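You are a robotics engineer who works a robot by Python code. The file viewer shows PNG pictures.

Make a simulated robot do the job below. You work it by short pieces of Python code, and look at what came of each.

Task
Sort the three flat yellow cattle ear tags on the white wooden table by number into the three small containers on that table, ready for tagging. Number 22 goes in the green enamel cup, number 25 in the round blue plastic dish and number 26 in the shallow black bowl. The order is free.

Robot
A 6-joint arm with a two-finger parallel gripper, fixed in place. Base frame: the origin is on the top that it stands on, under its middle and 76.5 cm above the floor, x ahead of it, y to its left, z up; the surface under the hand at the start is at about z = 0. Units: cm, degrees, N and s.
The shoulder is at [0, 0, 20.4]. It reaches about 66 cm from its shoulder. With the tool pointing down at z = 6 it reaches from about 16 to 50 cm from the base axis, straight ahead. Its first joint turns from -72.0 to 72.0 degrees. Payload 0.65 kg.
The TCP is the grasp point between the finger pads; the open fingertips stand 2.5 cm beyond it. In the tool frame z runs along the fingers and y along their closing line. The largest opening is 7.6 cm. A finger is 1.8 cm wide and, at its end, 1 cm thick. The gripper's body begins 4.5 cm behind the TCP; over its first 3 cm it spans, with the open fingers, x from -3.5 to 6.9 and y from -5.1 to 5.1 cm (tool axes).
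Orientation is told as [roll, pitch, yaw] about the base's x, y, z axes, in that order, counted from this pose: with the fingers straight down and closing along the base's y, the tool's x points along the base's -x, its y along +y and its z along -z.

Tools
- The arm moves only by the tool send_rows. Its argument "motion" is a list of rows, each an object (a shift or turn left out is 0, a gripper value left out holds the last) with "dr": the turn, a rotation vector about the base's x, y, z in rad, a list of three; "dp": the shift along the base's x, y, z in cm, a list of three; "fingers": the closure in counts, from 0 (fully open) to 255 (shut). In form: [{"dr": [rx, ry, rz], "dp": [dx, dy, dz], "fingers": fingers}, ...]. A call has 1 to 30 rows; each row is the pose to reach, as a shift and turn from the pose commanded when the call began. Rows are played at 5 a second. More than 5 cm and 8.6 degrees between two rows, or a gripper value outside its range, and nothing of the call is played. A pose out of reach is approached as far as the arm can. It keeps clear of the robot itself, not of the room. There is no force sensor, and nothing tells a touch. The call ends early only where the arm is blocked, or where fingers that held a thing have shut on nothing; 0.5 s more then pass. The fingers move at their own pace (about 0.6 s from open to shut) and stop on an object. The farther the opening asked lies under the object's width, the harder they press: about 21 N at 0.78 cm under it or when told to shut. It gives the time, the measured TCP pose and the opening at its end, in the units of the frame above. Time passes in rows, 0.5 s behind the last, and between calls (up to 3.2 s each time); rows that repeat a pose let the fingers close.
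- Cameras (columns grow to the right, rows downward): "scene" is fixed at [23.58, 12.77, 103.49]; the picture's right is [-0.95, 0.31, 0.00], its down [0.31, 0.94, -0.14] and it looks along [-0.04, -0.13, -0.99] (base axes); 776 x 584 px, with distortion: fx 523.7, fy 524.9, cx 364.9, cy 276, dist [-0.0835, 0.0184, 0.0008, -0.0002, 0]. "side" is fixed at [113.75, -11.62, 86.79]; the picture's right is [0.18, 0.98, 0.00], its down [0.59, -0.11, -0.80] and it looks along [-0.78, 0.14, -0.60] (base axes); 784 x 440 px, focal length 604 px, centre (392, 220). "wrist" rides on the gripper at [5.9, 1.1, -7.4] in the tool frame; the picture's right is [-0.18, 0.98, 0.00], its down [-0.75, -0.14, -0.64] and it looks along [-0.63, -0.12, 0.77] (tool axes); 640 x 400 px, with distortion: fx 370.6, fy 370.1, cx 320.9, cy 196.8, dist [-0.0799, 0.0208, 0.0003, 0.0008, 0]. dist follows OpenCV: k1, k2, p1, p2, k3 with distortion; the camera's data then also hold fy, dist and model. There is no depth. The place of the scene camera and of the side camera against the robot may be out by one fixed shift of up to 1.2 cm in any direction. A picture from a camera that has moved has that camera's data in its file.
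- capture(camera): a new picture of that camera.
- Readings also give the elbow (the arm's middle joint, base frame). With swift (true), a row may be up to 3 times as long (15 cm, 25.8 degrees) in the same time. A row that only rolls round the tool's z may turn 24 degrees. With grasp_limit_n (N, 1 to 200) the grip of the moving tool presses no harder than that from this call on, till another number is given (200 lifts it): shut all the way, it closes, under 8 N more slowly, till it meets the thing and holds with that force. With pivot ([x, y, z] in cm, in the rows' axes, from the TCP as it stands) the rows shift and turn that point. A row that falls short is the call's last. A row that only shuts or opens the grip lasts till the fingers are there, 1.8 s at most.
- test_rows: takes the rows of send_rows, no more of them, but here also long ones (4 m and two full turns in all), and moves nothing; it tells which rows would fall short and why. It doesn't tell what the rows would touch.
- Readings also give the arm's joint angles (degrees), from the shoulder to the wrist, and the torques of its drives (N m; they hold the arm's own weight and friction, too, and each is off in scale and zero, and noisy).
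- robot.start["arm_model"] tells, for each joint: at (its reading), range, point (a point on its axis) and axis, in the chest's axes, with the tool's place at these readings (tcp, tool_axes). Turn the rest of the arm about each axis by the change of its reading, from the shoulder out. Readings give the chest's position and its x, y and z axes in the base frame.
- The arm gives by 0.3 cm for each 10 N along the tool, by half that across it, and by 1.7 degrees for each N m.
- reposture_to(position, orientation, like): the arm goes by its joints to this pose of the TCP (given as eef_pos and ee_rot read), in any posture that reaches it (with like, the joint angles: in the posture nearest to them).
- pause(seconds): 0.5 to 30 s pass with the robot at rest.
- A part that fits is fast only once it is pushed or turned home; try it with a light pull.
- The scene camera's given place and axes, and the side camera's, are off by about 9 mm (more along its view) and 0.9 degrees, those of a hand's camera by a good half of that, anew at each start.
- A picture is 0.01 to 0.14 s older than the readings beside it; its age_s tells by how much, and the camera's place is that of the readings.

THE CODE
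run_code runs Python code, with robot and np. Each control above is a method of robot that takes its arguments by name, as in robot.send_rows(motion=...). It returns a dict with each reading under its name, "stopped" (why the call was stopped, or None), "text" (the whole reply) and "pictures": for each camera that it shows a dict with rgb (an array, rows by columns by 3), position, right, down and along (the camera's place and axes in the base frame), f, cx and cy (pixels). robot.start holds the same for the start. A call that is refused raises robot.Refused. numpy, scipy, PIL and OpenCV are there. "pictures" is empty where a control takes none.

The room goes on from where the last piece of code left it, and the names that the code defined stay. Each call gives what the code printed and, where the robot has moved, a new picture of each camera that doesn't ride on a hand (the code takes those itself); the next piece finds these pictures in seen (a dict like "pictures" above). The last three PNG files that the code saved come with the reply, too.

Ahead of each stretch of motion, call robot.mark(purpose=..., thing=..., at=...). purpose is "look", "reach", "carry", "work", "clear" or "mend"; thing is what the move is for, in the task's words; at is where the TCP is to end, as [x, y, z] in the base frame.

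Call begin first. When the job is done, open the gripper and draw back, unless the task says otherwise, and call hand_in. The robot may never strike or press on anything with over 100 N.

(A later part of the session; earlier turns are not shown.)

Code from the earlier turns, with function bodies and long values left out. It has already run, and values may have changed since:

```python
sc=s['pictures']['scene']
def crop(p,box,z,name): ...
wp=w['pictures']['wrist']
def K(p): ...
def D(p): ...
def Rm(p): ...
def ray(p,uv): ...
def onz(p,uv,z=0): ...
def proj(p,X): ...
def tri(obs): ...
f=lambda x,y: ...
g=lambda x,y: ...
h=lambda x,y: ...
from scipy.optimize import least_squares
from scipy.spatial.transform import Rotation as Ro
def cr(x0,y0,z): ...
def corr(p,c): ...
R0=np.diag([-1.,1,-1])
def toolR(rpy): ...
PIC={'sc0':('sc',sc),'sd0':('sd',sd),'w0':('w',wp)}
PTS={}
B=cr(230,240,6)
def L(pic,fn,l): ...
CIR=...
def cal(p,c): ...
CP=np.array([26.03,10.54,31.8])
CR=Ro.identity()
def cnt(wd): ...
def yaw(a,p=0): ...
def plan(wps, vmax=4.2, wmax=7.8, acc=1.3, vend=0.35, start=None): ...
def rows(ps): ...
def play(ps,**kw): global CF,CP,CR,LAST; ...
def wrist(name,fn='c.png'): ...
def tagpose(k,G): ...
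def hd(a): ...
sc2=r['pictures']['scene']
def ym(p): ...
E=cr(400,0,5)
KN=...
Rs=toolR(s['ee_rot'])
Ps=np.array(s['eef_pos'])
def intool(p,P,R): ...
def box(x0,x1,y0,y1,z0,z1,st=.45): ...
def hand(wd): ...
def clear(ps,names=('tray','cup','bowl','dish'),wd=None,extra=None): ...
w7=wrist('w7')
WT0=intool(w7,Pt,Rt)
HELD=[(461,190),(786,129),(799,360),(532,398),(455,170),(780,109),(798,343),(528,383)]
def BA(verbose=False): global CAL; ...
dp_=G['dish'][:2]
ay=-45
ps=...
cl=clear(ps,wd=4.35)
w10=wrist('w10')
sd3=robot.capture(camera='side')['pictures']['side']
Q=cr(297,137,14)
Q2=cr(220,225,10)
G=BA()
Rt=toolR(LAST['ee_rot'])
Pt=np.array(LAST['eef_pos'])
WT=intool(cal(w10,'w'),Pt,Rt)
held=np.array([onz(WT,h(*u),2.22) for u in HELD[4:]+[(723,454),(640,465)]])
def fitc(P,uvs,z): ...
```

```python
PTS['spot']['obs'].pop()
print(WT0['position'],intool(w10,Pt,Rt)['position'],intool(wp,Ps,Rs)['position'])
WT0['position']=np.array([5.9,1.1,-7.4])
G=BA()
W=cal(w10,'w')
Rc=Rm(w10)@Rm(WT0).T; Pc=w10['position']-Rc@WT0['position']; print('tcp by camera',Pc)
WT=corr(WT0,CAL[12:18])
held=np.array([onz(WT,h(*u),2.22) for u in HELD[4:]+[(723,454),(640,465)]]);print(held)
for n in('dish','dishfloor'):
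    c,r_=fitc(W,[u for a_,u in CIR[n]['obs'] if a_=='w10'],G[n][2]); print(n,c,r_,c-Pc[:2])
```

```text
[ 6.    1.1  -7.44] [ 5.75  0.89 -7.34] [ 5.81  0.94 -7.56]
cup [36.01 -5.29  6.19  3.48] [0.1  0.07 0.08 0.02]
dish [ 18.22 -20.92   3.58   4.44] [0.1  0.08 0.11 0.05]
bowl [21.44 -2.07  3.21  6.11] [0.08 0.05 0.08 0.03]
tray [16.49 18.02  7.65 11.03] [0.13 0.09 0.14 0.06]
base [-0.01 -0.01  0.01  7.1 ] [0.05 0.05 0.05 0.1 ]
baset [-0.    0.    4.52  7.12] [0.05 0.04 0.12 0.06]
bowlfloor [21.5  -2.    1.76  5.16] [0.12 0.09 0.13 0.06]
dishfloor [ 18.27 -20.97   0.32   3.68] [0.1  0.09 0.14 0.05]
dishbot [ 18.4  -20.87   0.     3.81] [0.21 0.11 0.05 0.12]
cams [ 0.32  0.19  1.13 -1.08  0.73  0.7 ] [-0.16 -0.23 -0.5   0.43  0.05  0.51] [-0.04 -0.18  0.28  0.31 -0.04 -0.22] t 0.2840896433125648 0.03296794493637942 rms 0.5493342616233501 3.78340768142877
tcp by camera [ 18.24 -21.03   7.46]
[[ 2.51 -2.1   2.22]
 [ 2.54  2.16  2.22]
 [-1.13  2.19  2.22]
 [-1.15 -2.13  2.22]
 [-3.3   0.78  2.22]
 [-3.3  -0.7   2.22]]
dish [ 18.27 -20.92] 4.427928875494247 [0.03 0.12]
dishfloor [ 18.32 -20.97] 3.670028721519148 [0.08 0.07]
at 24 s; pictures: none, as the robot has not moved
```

```python
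q=np.array([18.25,-20.8,3.25])
play(plan([(q,CR,None)],vmax=2,acc=.7)); w11=wrist('w11','b.png')
robot.mark(purpose='clear',thing='ear tag 25',at=[float(x) for x in q])
play([(q,CR,cnt(4.85))]*2); w12=wrist('w12')
```

```text
5 rows; cmd [ 18.25 -20.8    3.25] [  0.   0. -45.] stopped None
time_s: 25.4
eef_pos: [18.18, -20.96, 3.29]
ee_rot: [0.0, -0.3, -45.0]
grip_width: 4.34
joint angles: [48.9, 28.1, 0.0, 155.8, 0.0, 89.8, -4.0]
joint torques: [-0.92, -4.89, 0.19, -2.15, -0.04, -0.02, 0.05]
elbow: [5.99, -7.31, 38.16]
joints allow a turn about the tool's z of: [170.0, -160.0]
chest position: [-0.09, -0.04, 20.33]
chest axes: [[1.0, 0.0, 0.0], [0.0, 1.0, 0.0], [0.0, 0.0, 1.0]]
2 rows; cmd [ 18.25 -20.8    3.25] [  0.   0. -45.] stopped None
time_s: 26.1
eef_pos: [18.18, -20.96, 3.29]
ee_rot: [0.0, -0.3, -45.0]
grip_width: 4.82
joint angles: [48.8, 28.1, 0.0, 155.8, 0.0, 89.8, -4.0]
joint torques: [-0.43, -5.4, 0.29, -2.41, 0.0, -0.06, -0.01]
elbow: [6.06, -7.13, 38.15]
joints allow a turn about the tool's z of: [170.0, -160.0]
chest position: [-0.09, -0.04, 20.33]
chest axes: [[1.0, 0.0, 0.0], [0.0, 1.0, 0.0], [0.0, 0.0, 1.0]]
at 26 s; pictures: scene, side, b.png, c.png
```

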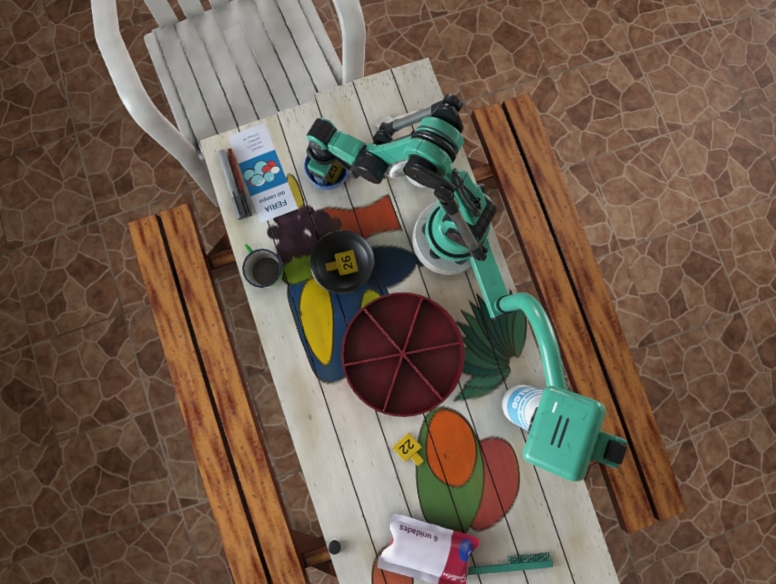

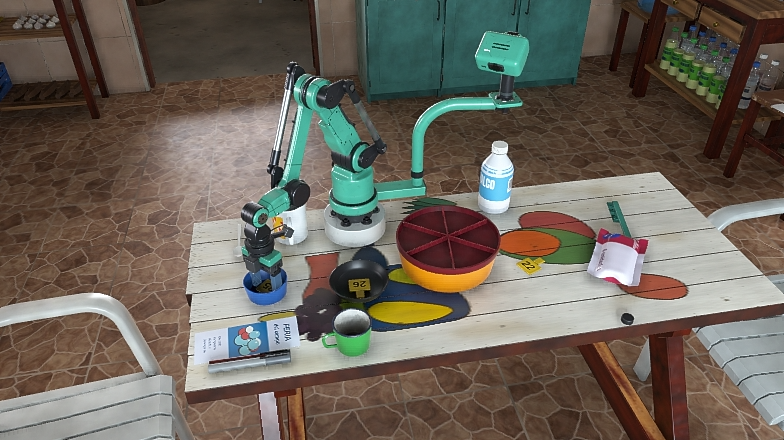

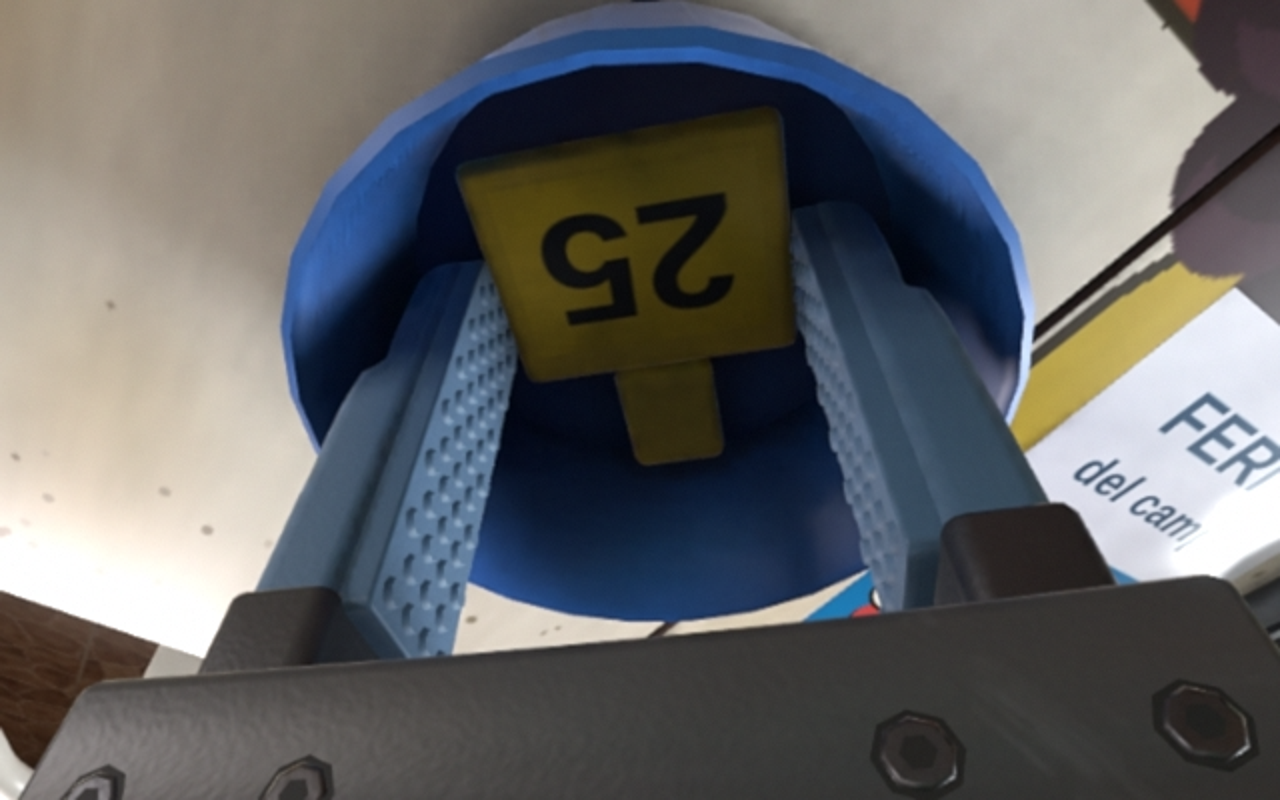

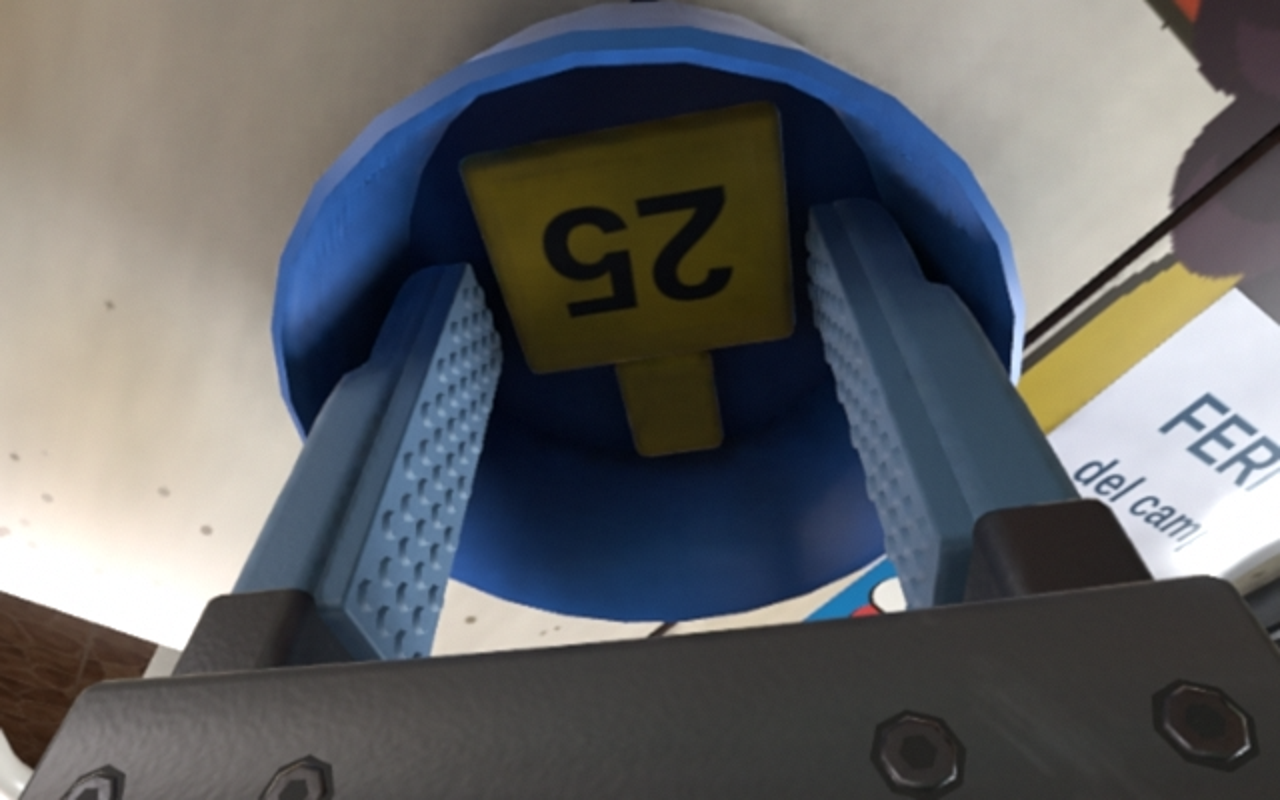

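```python
scn=robot.capture(camera='scene')['pictures']['scene']
print('tag22 change',(ym(scn)^ym(sc))[428:470,390:428].sum())
CIR['cupfloor']=dict(x0=[36,-5.3,.4,2.8],fix=[None,None,.45,None],obs=L('sc0',cr(236,238,16),[(480,318),(272,540),(335,380),(335,690),(620,355)])+L('w0',cr(140,70,8),[(305,285),(350,390),(430,442),(540,462),(610,445)]))
G=BA()
pc,a,a0,*_=tagpose(22,G);print(tagpose(22,G)); a22=(a+a0)/2
gp=pc+(1.83+1.3)*hd(a22); ay=a22-180; print(gp,ay)
up=plan([([18.25,-20.8,7.5],CR,cnt(4.85)),([19.5,-18.3,11.5],yaw(-46),cnt(4.85)),([27,10,14.5],yaw(-56),cnt(3.2)),([gp[0]+.8,gp[1]-2,11.5],yaw(ay),None),([*gp,5.2],yaw(ay),None)])
print(len(up),clear(up),robot.test_rows(motion=rows(up+[(np.array([*gp,2.5]),yaw(ay),cnt(3.2))]))['text'])
for p in up[:6]: print(p[0],p[2])
tagT=np.vstack([box(-1.3-3.67,-1.3,-2.16,2.16,2.2,2.55,.2),box(-1.3,.87,-.75,.75,2.2,2.55,.2)])
def cupclear(p,r,X):
    X=X@(r.as_matrix()@R0).T+p; c=G['cup']; rr=np.linalg.norm(X[:,:2]-c[:2],axis=1)
    A_=np.array([G['cupfloor'][3]+.18,.3]);B_=np.array([c[3],c[2]-.05]);Y=np.c_[rr,X[:,2]]
    t=np.clip((Y-A_)@(B_-A_)/((B_-A_)@(B_-A_)),0,1)
    return np.linalg.norm(Y-A_-t[:,None]*(B_-A_),axis=1).min()-.18,X[:,2].min()
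def cuppose(psi,be,gu,gz):
    r=yaw(psi,be); tip=np.array([*(G['cup'][:2]-gu*hd(psi)),gz]); return tip-2.5*(r.as_matrix()@R0)[:,2],r
for be in(52,57,62):
  for gu in(1.1,1.35,1.6):
    for gz in(5.2,5.6):
        p,r=cuppose(-90,be,gu,gz); print(be,gu,gz,np.array(cupclear(p,r,tagT)),round(cupclear(p,r,hand(2.1))[0],2))
p,r=cuppose(-90,57,1.4,5.5)
print(p,robot.test_rows(motion=rows([up[3],up[10],up[-1],(np.array([*gp,14]),yaw(ay),0),(p+[0,0,7],r,0),(p,r,0)]))['text'])
```

```text
tag22 change 4
cup [36.   -5.29  6.18  3.48] [0.1  0.07 0.08 0.02]
dish [ 18.22 -20.93   3.58   4.44] [0.1  0.08 0.11 0.05]
bowl [21.44 -2.07  3.2   6.11] [0.08 0.05 0.08 0.03]
tray [16.5  18.01  7.65 11.04] [0.13 0.09 0.14 0.06]
base [-0.01 -0.01  0.01  7.1 ] [0.05 0.05 0.05 0.1 ]
baset [0.   0.   4.52 7.12] [0.05 0.04 0.12 0.06]
bowlfloor [21.5  -2.01  1.75  5.16] [0.12 0.09 0.13 0.06]
dishfloor [ 18.27 -20.98   0.32   3.67] [0.1  0.09 0.14 0.05]
dishbot [ 18.42 -20.87   0.     3.8 ] [0.21 0.11 0.05 0.12]
cupfloor [36.11 -5.43  0.46  2.71] [0.12 0.11 0.05 0.08]
cams [ 0.33  0.18  1.14 -1.09  0.72  0.71] [-0.17 -0.23 -0.51  0.43  0.06  0.51] [-0.03 -0.18  0.29  0.31 -0.06 -0.2 ] t 0.28190083001234795 0.03295678986814519 rms 0.48242027217434186 2.0509456593378275
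(array([21.1 , 35.31]), np.float64(113.82037458463688), np.float64(111.64902773590532), np.float64(4.055174336270321), [np.float64(4.1728069536079095), np.float64(3.60252752952022), np.float64(4.211066777106993), np.float64(3.564645033625786)])
[19.89 38.19] -67.2652988397289
21 {'tray': 2.97, 'cup': 7.51, 'bowl': 7.48, 'dish': 0.77} every row is in reach
[ 18.25 -20.8    4.22] 92.90956749672348
[ 18.25 -20.8    6.47] 92.90956749672348
[ 18.68 -20.01   9.79] 92.90956749672348
[ 20.07 -16.9   11.95] 96.83213646989101
[ 21.55 -13.1   12.81] 105.70337365104665
[22.95 -9.22 13.4 ] 113.46330610615365
52 1.1 5.2 [-0.14  1.25] 0.35
52 1.1 5.6 [-0.15  1.65] 0.6
52 1.35 5.2 [-0.08  1.25] 0.47
52 1.35 5.6 [-0.04  1.65] 0.53
52 1.6 5.2 [0.08 1.25] 0.3
52 1.6 5.6 [0.12 1.65] 0.36
57 1.1 5.2 [-0.05  1.  ] 0.11
57 1.1 5.6 [-0.01  1.4 ] 0.4
57 1.35 5.2 [0.11 1.  ] 0.23
57 1.35 5.6 [0.15 1.4 ] 0.51
57 1.6 5.2 [0.25 1.  ] 0.34
57 1.6 5.6 [0.29 1.4 ] 0.42
62 1.1 5.2 [0.15 0.79] -0.12
62 1.1 5.6 [0.19 1.19] 0.16
62 1.35 5.2 [0.28 0.79] -0.04
62 1.35 5.6 [0.32 1.19] 0.25
62 1.6 5.2 [0.4  0.79] 0.04
62 1.6 5.6 [0.44 1.19] 0.36
[36.   -5.98  6.86] every row is in reach
at 26 s; pictures: scene, side
```

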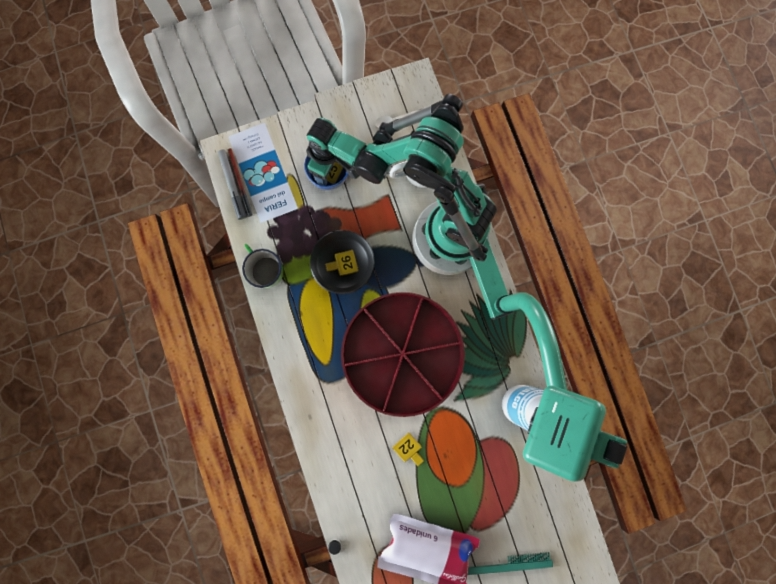

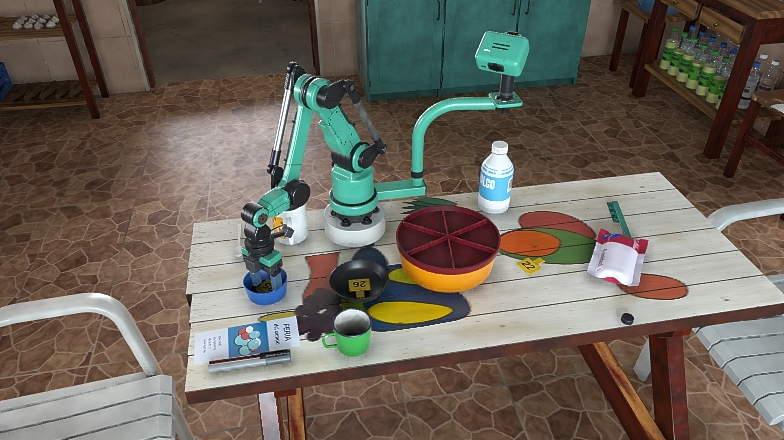

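```python
up=plan([([18.25,-20.8,8],CR,cnt(4.85)),([19.5,-18.3,12],yaw(-46),cnt(4.85)),([27,10,14.5],yaw(-56),cnt(3.2)),([gp[0]+.8,gp[1]-2,11.5],yaw(ay),None),([*gp,5.2],yaw(ay),None)],acc=1.0)
robot.mark(purpose='reach',thing='ear tag 22',at=[*map(float,gp),2.5])
play(up); w13=wrist('w13')
print(proj(cal(w13,'w'),[G[f'22_{i}'] for i in range(6)])*2+.5)
```

```text
23 rows; cmd [19.89 38.19  5.2 ] [  0.     0.   -67.27] stopped None
time_s: 31.1
eef_pos: [19.88, 38.21, 5.38]
ee_rot: [0.2, 0.1, -67.3]
grip_width: 3.12
joint angles: [-62.5, 53.1, 0.0, 121.7, -0.1, 89.8, 129.8]
joint torques: [-0.61, -9.07, 0.12, -3.69, 0.02, -0.07, 0.01]
elbow: [7.4, 14.19, 32.34]
joints allow a turn about the tool's z of: [40.0, -300.0]
chest position: [-0.09, -0.04, 20.33]
chest axes: [[1.0, 0.0, 0.0], [0.0, 1.0, 0.0], [0.0, 0.0, 1.0]]
[[784.83 402.98]
 [596.21 430.96]
 [548.85 295.91]
 [768.49 259.89]
 [599.23 171.7 ]
 [684.54 155.91]]
at 31 s; pictures: scene, side, c.png
```

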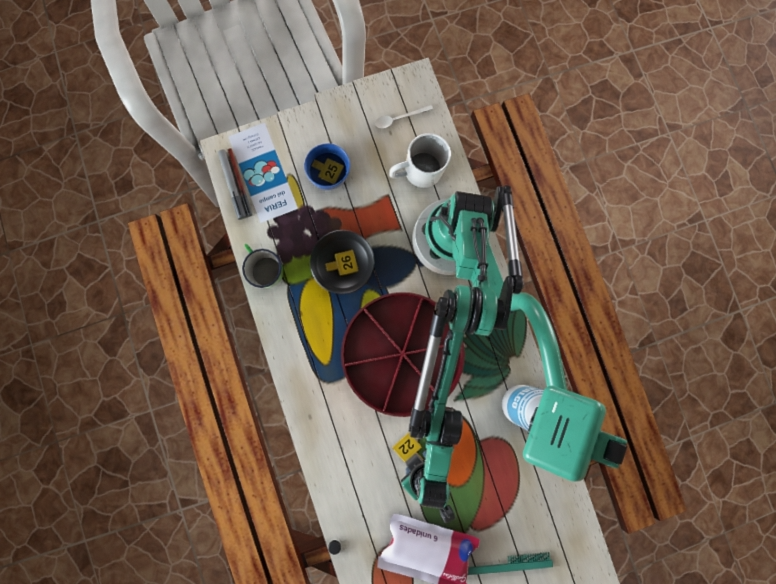

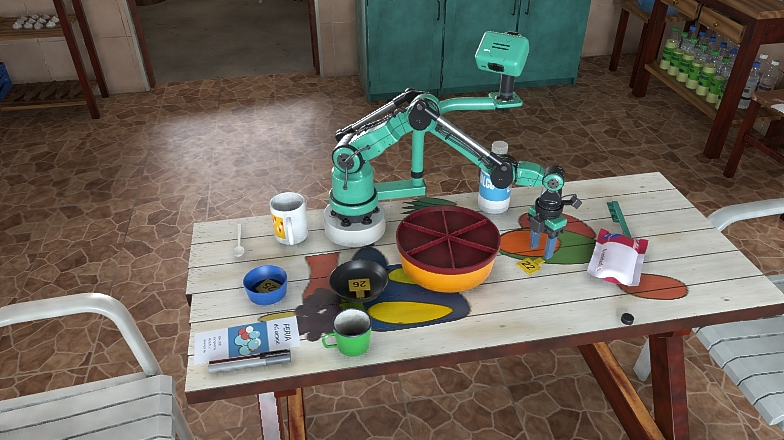

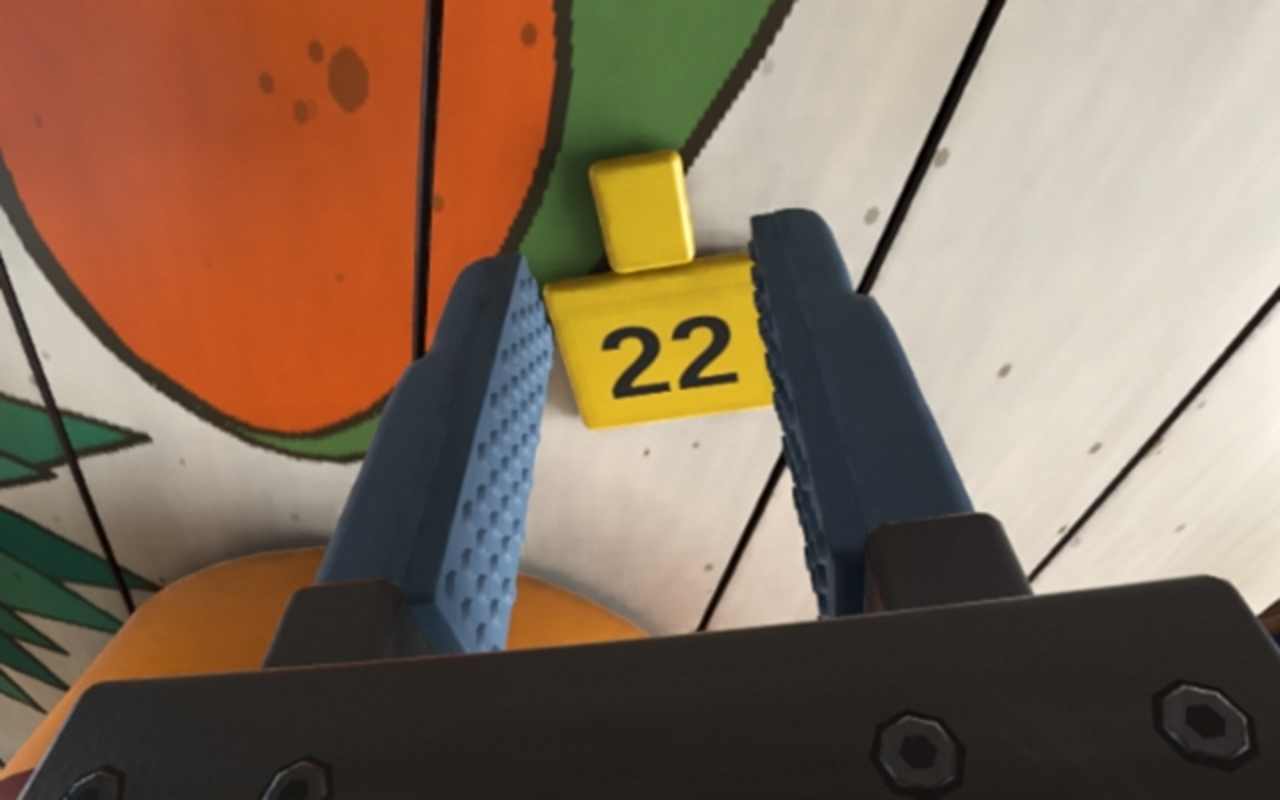

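```python
w13b=wrist('w13b'); print((ym(w13b)^ym(w13)).sum())
crop(w13b,(250,60,410,230),6,'a.png')
WT=corr(WT0,CAL[12:18])
Rc=Rm(w13b)@Rm(WT0).T; Pc=w13b['position']-Rc@WT0['position']; print('tcp by camera',Pc,Ro.from_matrix(Rc@R0).as_euler('xyz',degrees=True))
for u in [(588,169),(681,153),(613,275),(696,262),(543,290),(750,258),(589,430),(772,405)]: print(u,onz(WT,h(*u),5.25-.3))
for u in [(522,254),(751,217)]: print('finger',onz(WT,h(*u),2.5))
```

```text
48
tcp by camera [19.87 38.12  5.35] [  0.17  -0.03 -67.28]
(588, 169) [ 1.11 -0.79  4.95]
(681, 153) [1.1  0.8  4.95]
(613, 275) [-0.99 -0.8   4.95]
(696, 262) [-1.    0.76  4.95]
(543, 290) [-1.07 -2.17  4.95]
(750, 258) [-1.09  1.75  4.95]
(589, 430) [-4.73 -2.12  4.95]
(772, 405) [-4.72  1.89  4.95]
finger [ 0.99 -1.65  2.5 ]
finger [0.98 1.68 2.5 ]
at 31 s; pictures: c.png, a.png
```

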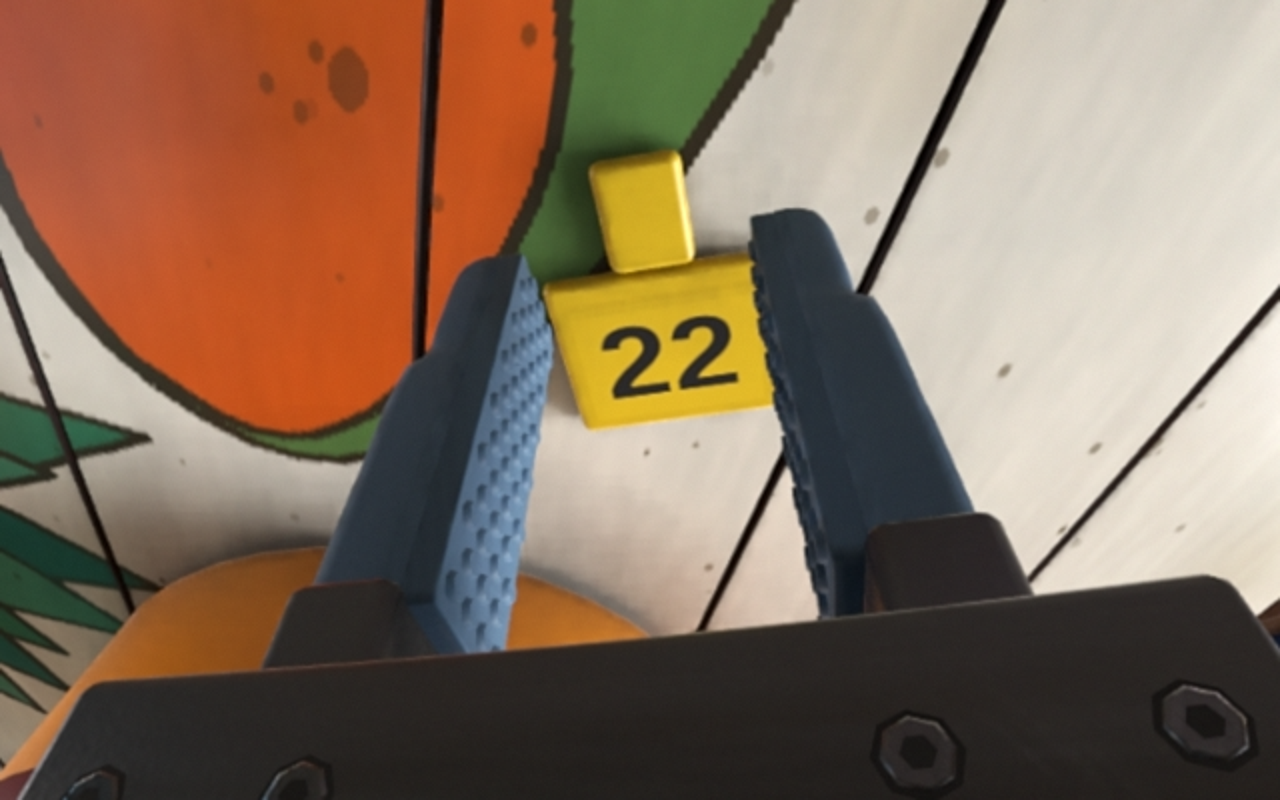

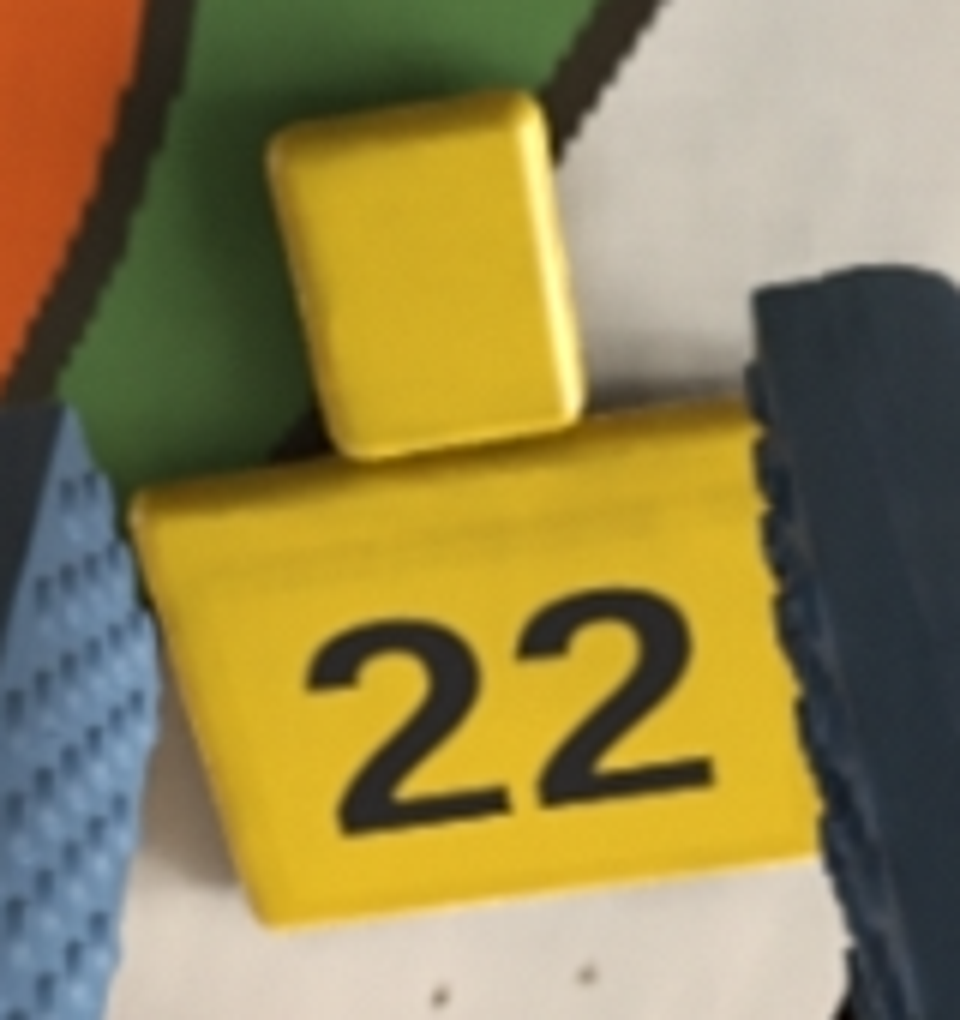

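```python
gp2=gp+.12*hd(a22)
play(plan([([*gp2,2.5],CR,None)],vmax=2,acc=.8)); w14=wrist('w14','b.png')
play([(CP,CR,255)]*3,grasp_limit_n=15); w15=wrist('w15')
```

```text
4 rows; cmd [19.84 38.3   2.5 ] [  0.     0.   -67.27] stopped None
time_s: 32.3
eef_pos: [19.93, 38.31, 2.51]
ee_rot: [0.2, 0.1, -67.3]
grip_width: 3.12
joint angles: [-62.7, 58.0, 0.0, 126.1, -0.1, 89.8, 129.9]
joint torques: [-0.69, -9.15, 0.14, -3.58, -0.01, -0.1, 0.05]
elbow: [7.77, 15.19, 31.07]
joints allow a turn about the tool's z of: [40.0, -300.0]
chest position: [-0.09, -0.04, 20.33]
chest axes: [[1.0, 0.0, 0.0], [0.0, 1.0, 0.0], [0.0, 0.0, 1.0]]
3 rows; cmd [19.84 38.3   2.5 ] [  0.     0.   -67.27] stopped None
time_s: 33.6
eef_pos: [19.93, 38.31, 2.51]
ee_rot: [0.2, 0.1, -67.3]
grip_width: 1.53
joint angles: [-62.7, 58.0, 0.0, 126.1, -0.1, 89.8, 129.9]
joint torques: [-0.55, -8.62, 0.28, -3.69, 0.0, -0.07, 0.01]
elbow: [7.77, 15.19, 31.07]
joints allow a turn about the tool's z of: [40.0, -300.0]
chest position: [-0.09, -0.04, 20.33]
chest axes: [[1.0, 0.0, 0.0], [0.0, 1.0, 0.0], [0.0, 0.0, 1.0]]
at 34 s; pictures: scene, side, b.png, c.png
```

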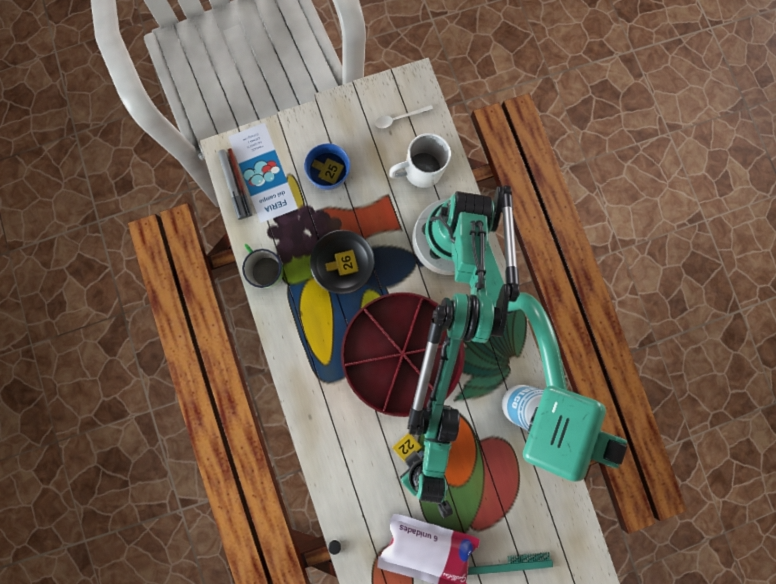

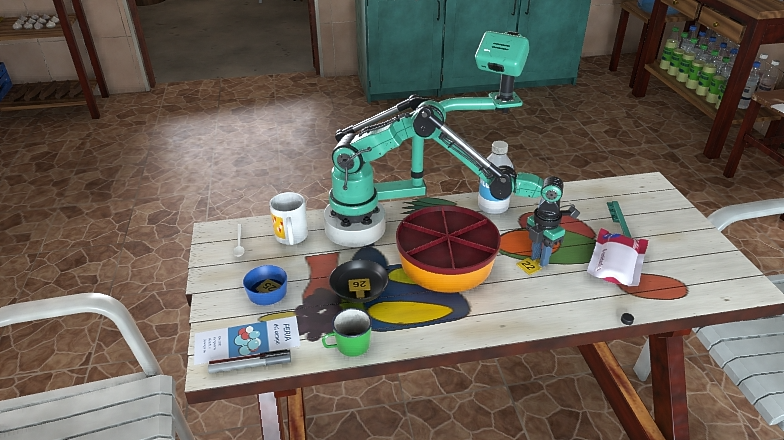

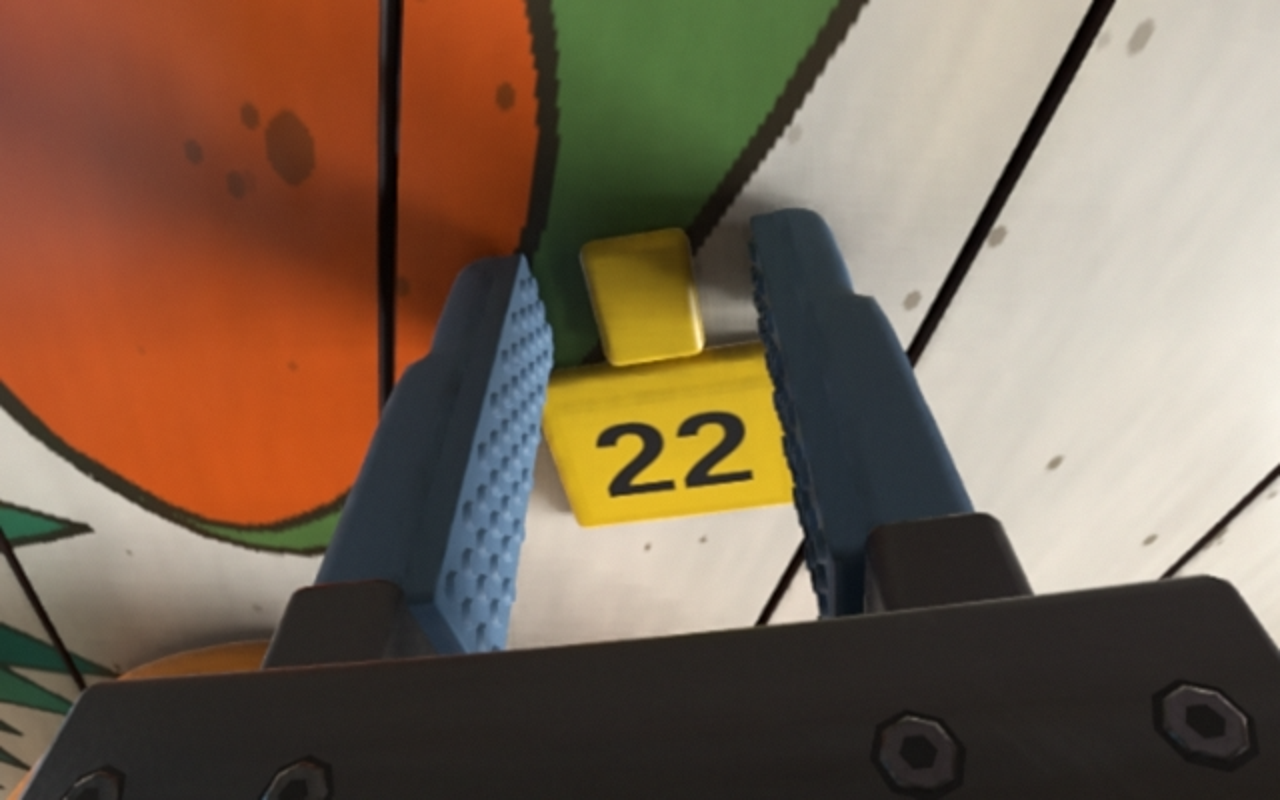

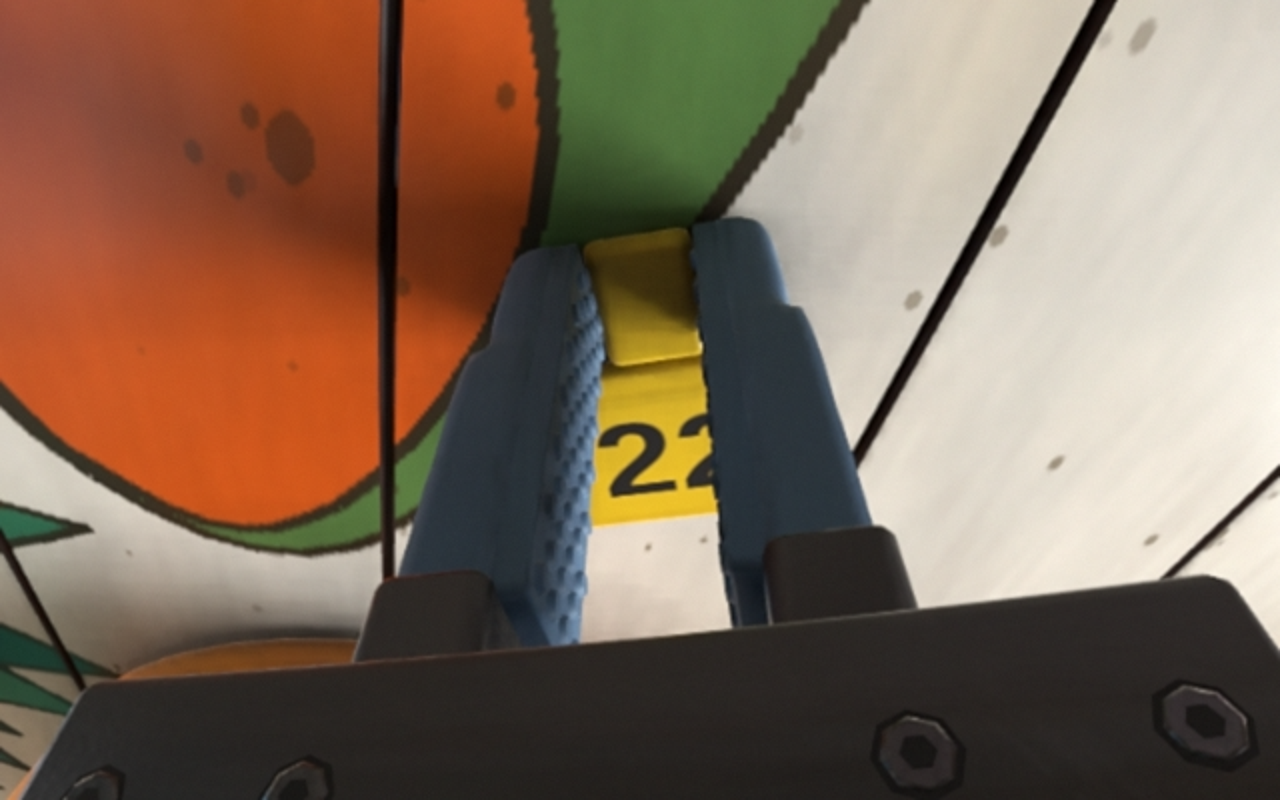

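```python
pf,rf=cuppose(-90,60,1.55,5.7); ph=pf+[0,0,6.2]
ps=plan([([20.5,38,7.5],yaw(ay),None),([32.5,21,14.5],yaw(-78,27),None),(ph+[-.1,2.2,2.2],yaw(-89.5,58.5),None),(ph,rf,None)],vmax=3.8,acc=1.0)
cl=clear(ps,wd=1.53,extra=tagT);t=robot.test_rows(motion=rows(ps))['text'];print(len(ps),cl,t)
assert 'every row' in t and cl['tray']>2 and cl['cup']>.9
robot.mark(purpose='carry',thing='ear tag 22 to the green enamel cup',at=[float(x) for x in pf])
play(ps); w16=wrist('w16')
sd4=robot.capture(camera='side')['pictures']['side'];crop(sd4,(290,265,390,365),10,'b.png')
sc4=robot.capture(camera='scene')['pictures']['scene'];crop(sc4,(220,220,300,300),12,'a.png')
```

```text
19 {'tray': 2.06, 'cup': 1.8, 'bowl': 8.21, 'dish': 15.93} every row is in reach
19 rows; cmd [36.   -5.9  13.15] [ -0.  60. -90.] stopped None
time_s: 37.7
eef_pos: [36.3, -6.0, 13.26]
ee_rot: [0.3, 60.0, -90.0]
grip_width: 1.53
joint angles: [29.5, 49.9, 0.0, 126.4, 56.5, 115.0, 74.2]
joint torques: [-0.63, -8.23, 0.1, -3.51, 0.38, 0.11, -0.02]
elbow: [13.08, -7.57, 33.5]
joints allow a turn about the tool's z of: [90.0, -240.0]
chest position: [-0.09, -0.04, 20.33]
chest axes: [[1.0, 0.0, 0.0], [0.0, 1.0, 0.0], [0.0, 0.0, 1.0]]
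at 38 s; pictures: scene, side, c.png, b.png, a.png
```

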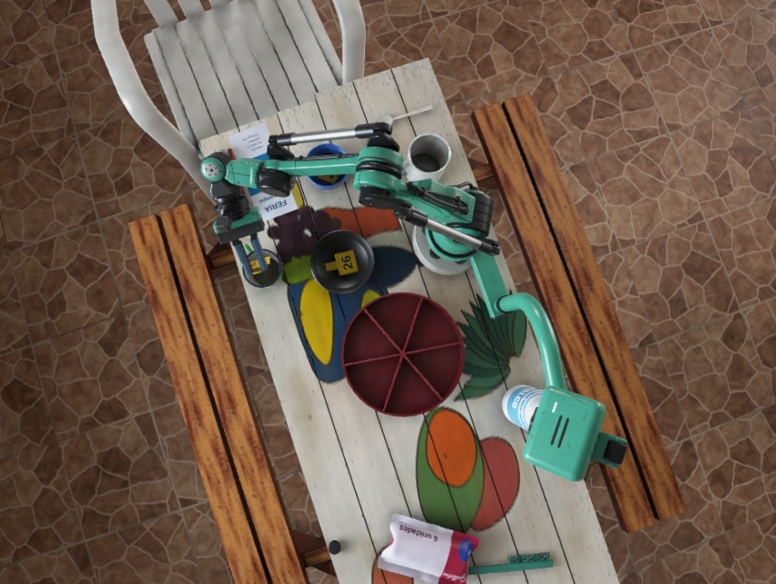

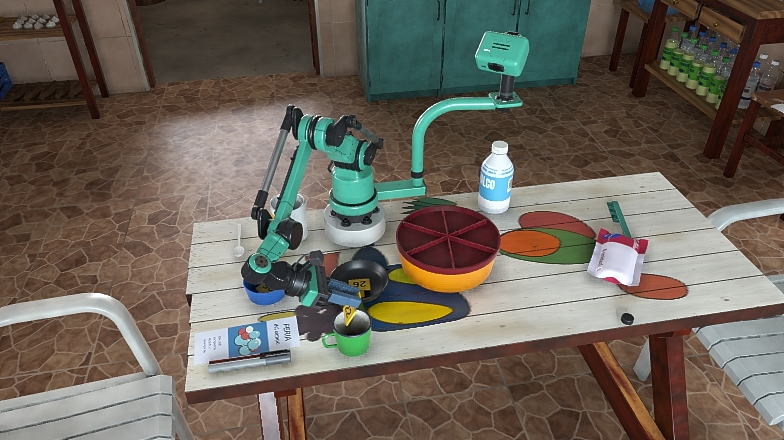

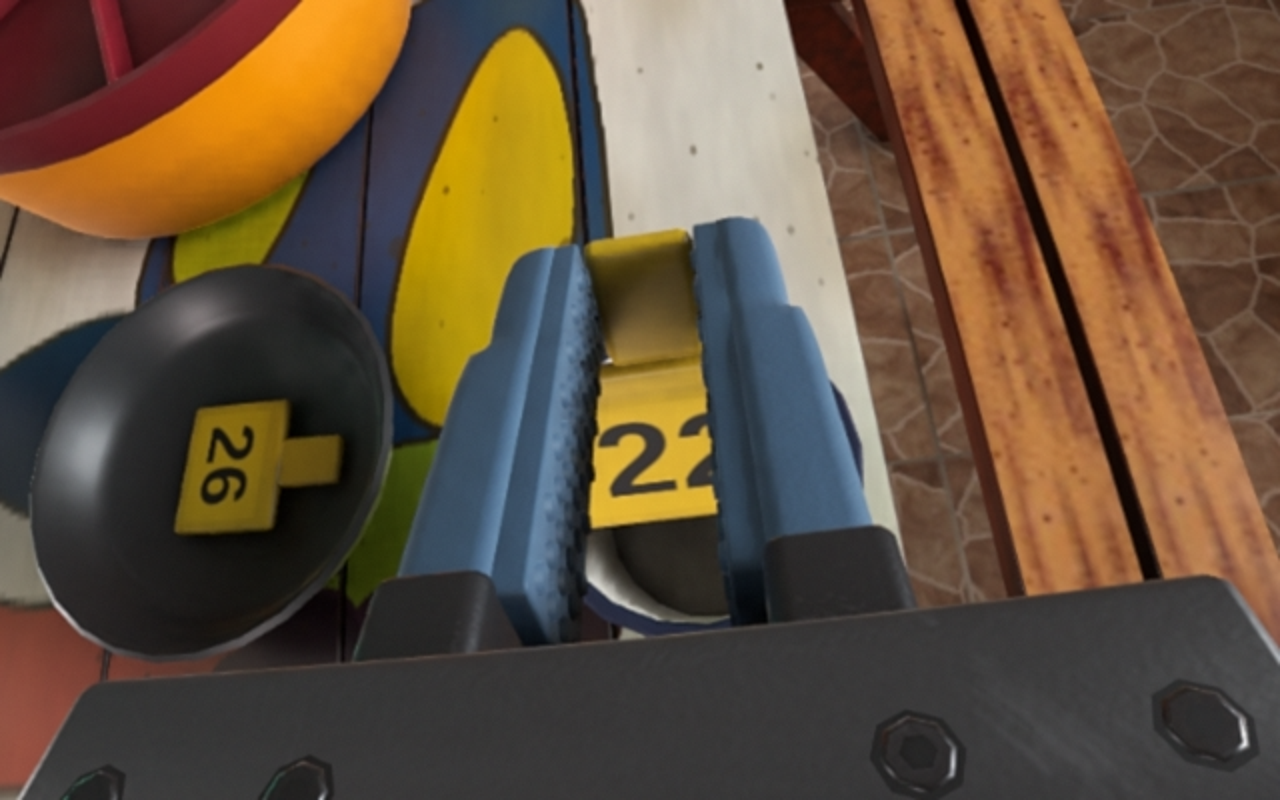

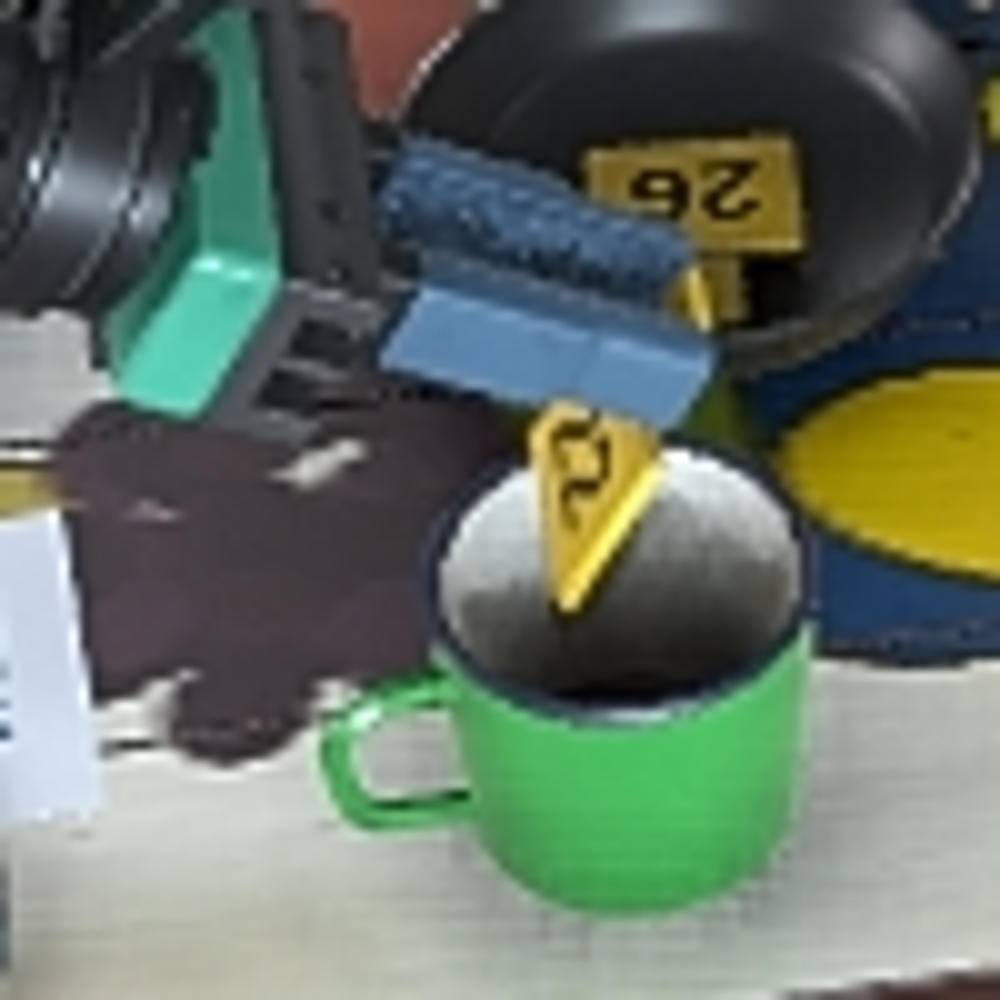

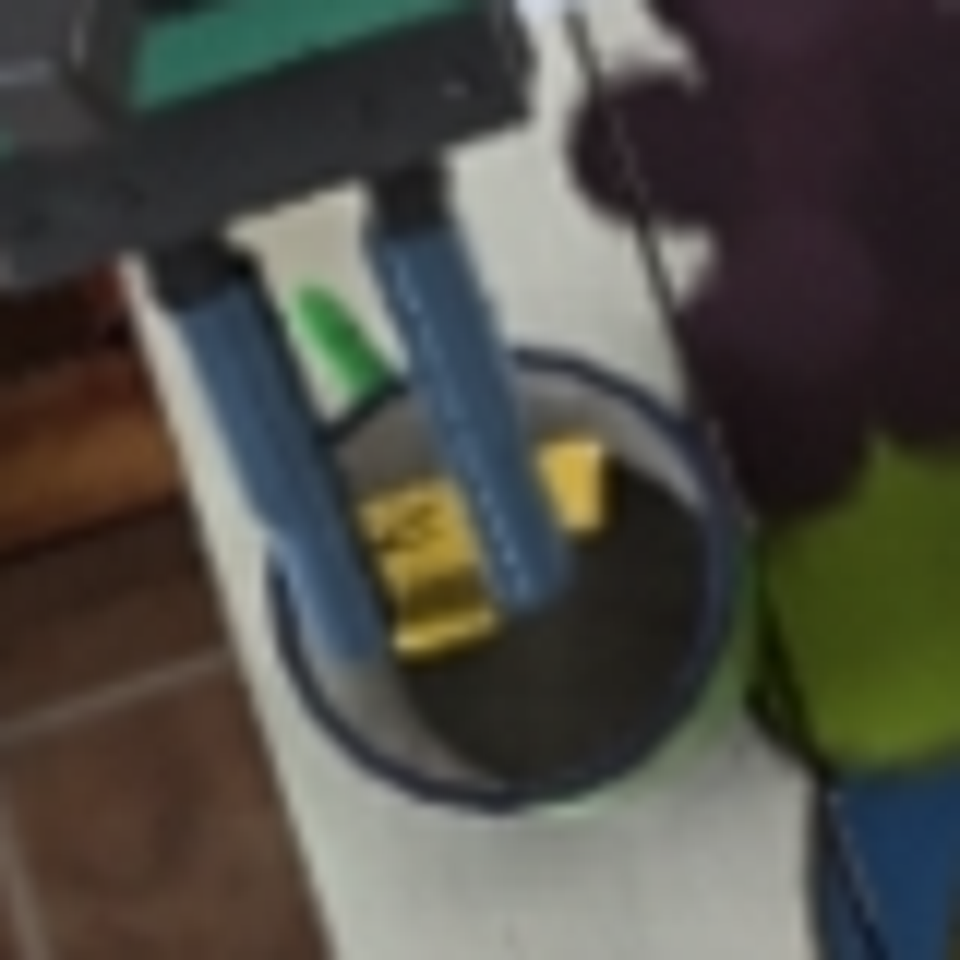

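```python
w16=wrist('w16'); crop(w16,(270,170,450,330),6,'c.png')
CIR['cup']['obs']+=L('w16',h,[(590,598),(620,617),(660,628),(700,629),(724,625),(843,412),(855,452)])
CIR['cupfloor']['obs']+=L('w16',h,[(613,535),(625,572),(655,602),(690,615),(722,614)])
CIR['bowl']['obs']+=L('w16',h,[(255,264),(330,287),(380,350),(392,420),(370,520),(300,610),(220,652),(150,659),(80,632),(40,570),(30,495),(55,400),(130,310),(200,275)])
Rt=toolR(LAST['ee_rot']);Pt=np.array(LAST['eef_pos'])
Rc=Rm(w16)@Rm(WT0).T; Pc=w16['position']-Rc@WT0['position']; print('tcp by camera',Pc)
G=BA()
S4=cal(sc4,'sc');D4=cal(sd4,'sd')
Q=cr(220,220,12);Q2=cr(290,265,10)
for u,v,X in [((360,498),(565,607),[-4.95,2.15,2.25]),((606,437),(527,432),[-4.95,-2.15,2.25]),((447,643),(703,298),[.9,0,2.35])]:
    print(tri([(S4,Q(*u)),(D4,Q2(*v))]),(Pt+Pc)/2+Rt@X)
print(fitc(cal(w16,'w'),[u for a_,u in CIR['cup']['obs'] if a_=='w16'],G['cup'][2]))
print(fitc(S4,[u for a_,u in CIR['cup']['obs'] if a_=='sc0'],G['cup'][2]),fitc(D4,[u for a_,u in CIR['cup']['obs'] if a_=='sd0'],G['cup'][2]))
```

```text
tcp by camera [36.2  -6.13 13.11]
cup [36.12 -5.26  6.2   3.49] [0.07 0.06 0.07 0.02]
dish [ 18.33 -20.96   3.57   4.45] [0.08 0.08 0.11 0.05]
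bowl [21.56 -2.07  3.15  6.14] [0.07 0.05 0.07 0.03]
tray [16.58 18.01  7.65 11.04] [0.12 0.09 0.14 0.06]
base [-0.   -0.01 -0.    7.17] [0.05 0.05 0.05 0.1 ]
baset [-0.   -0.    4.43  7.13] [0.05 0.04 0.12 0.06]
bowlfloor [21.6  -2.02  1.74  5.16] [0.11 0.09 0.13 0.06]
dishfloor [ 18.38 -21.     0.31   3.68] [0.09 0.09 0.14 0.05]
dishbot [ 18.57 -20.87   0.     3.79] [0.2  0.1  0.05 0.12]
cupfloor [36.13 -5.36  0.46  2.82] [0.08 0.08 0.05 0.04]
cams [ 0.32  0.18  1.07 -1.09  0.66  0.66] [-0.15 -0.24 -0.64  0.4   0.05  0.46] [-0.03 -0.14  0.34  0.21  0.01 -0.27] t 0.28443323142767707 0.032265496027678156 rms 0.5173627592104477 2.375544192868695
(array([37.75, -6.67,  7.26]), [np.float64(0.24631178988183833), np.float64(0.24631178988183747)]) [38.41 -6.6   7.78]
(array([33.77, -6.56,  7.67]), [np.float64(0.05270789661089182), np.float64(0.0527078966108962)]) [34.11 -6.58  7.77]
(array([36.25, -3.42, 12.83]), [np.float64(0.07968474410066544), np.float64(0.07968474410066713)]) [36.26 -3.58 12.79]
(array([36.12, -5.12]), np.float64(3.551981182387603))
(array([36.12, -5.25]), np.float64(3.4569720167389155)) (array([36.15, -5.25]), np.float64(3.506352838609669))
at 38 s; pictures: c.png
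```

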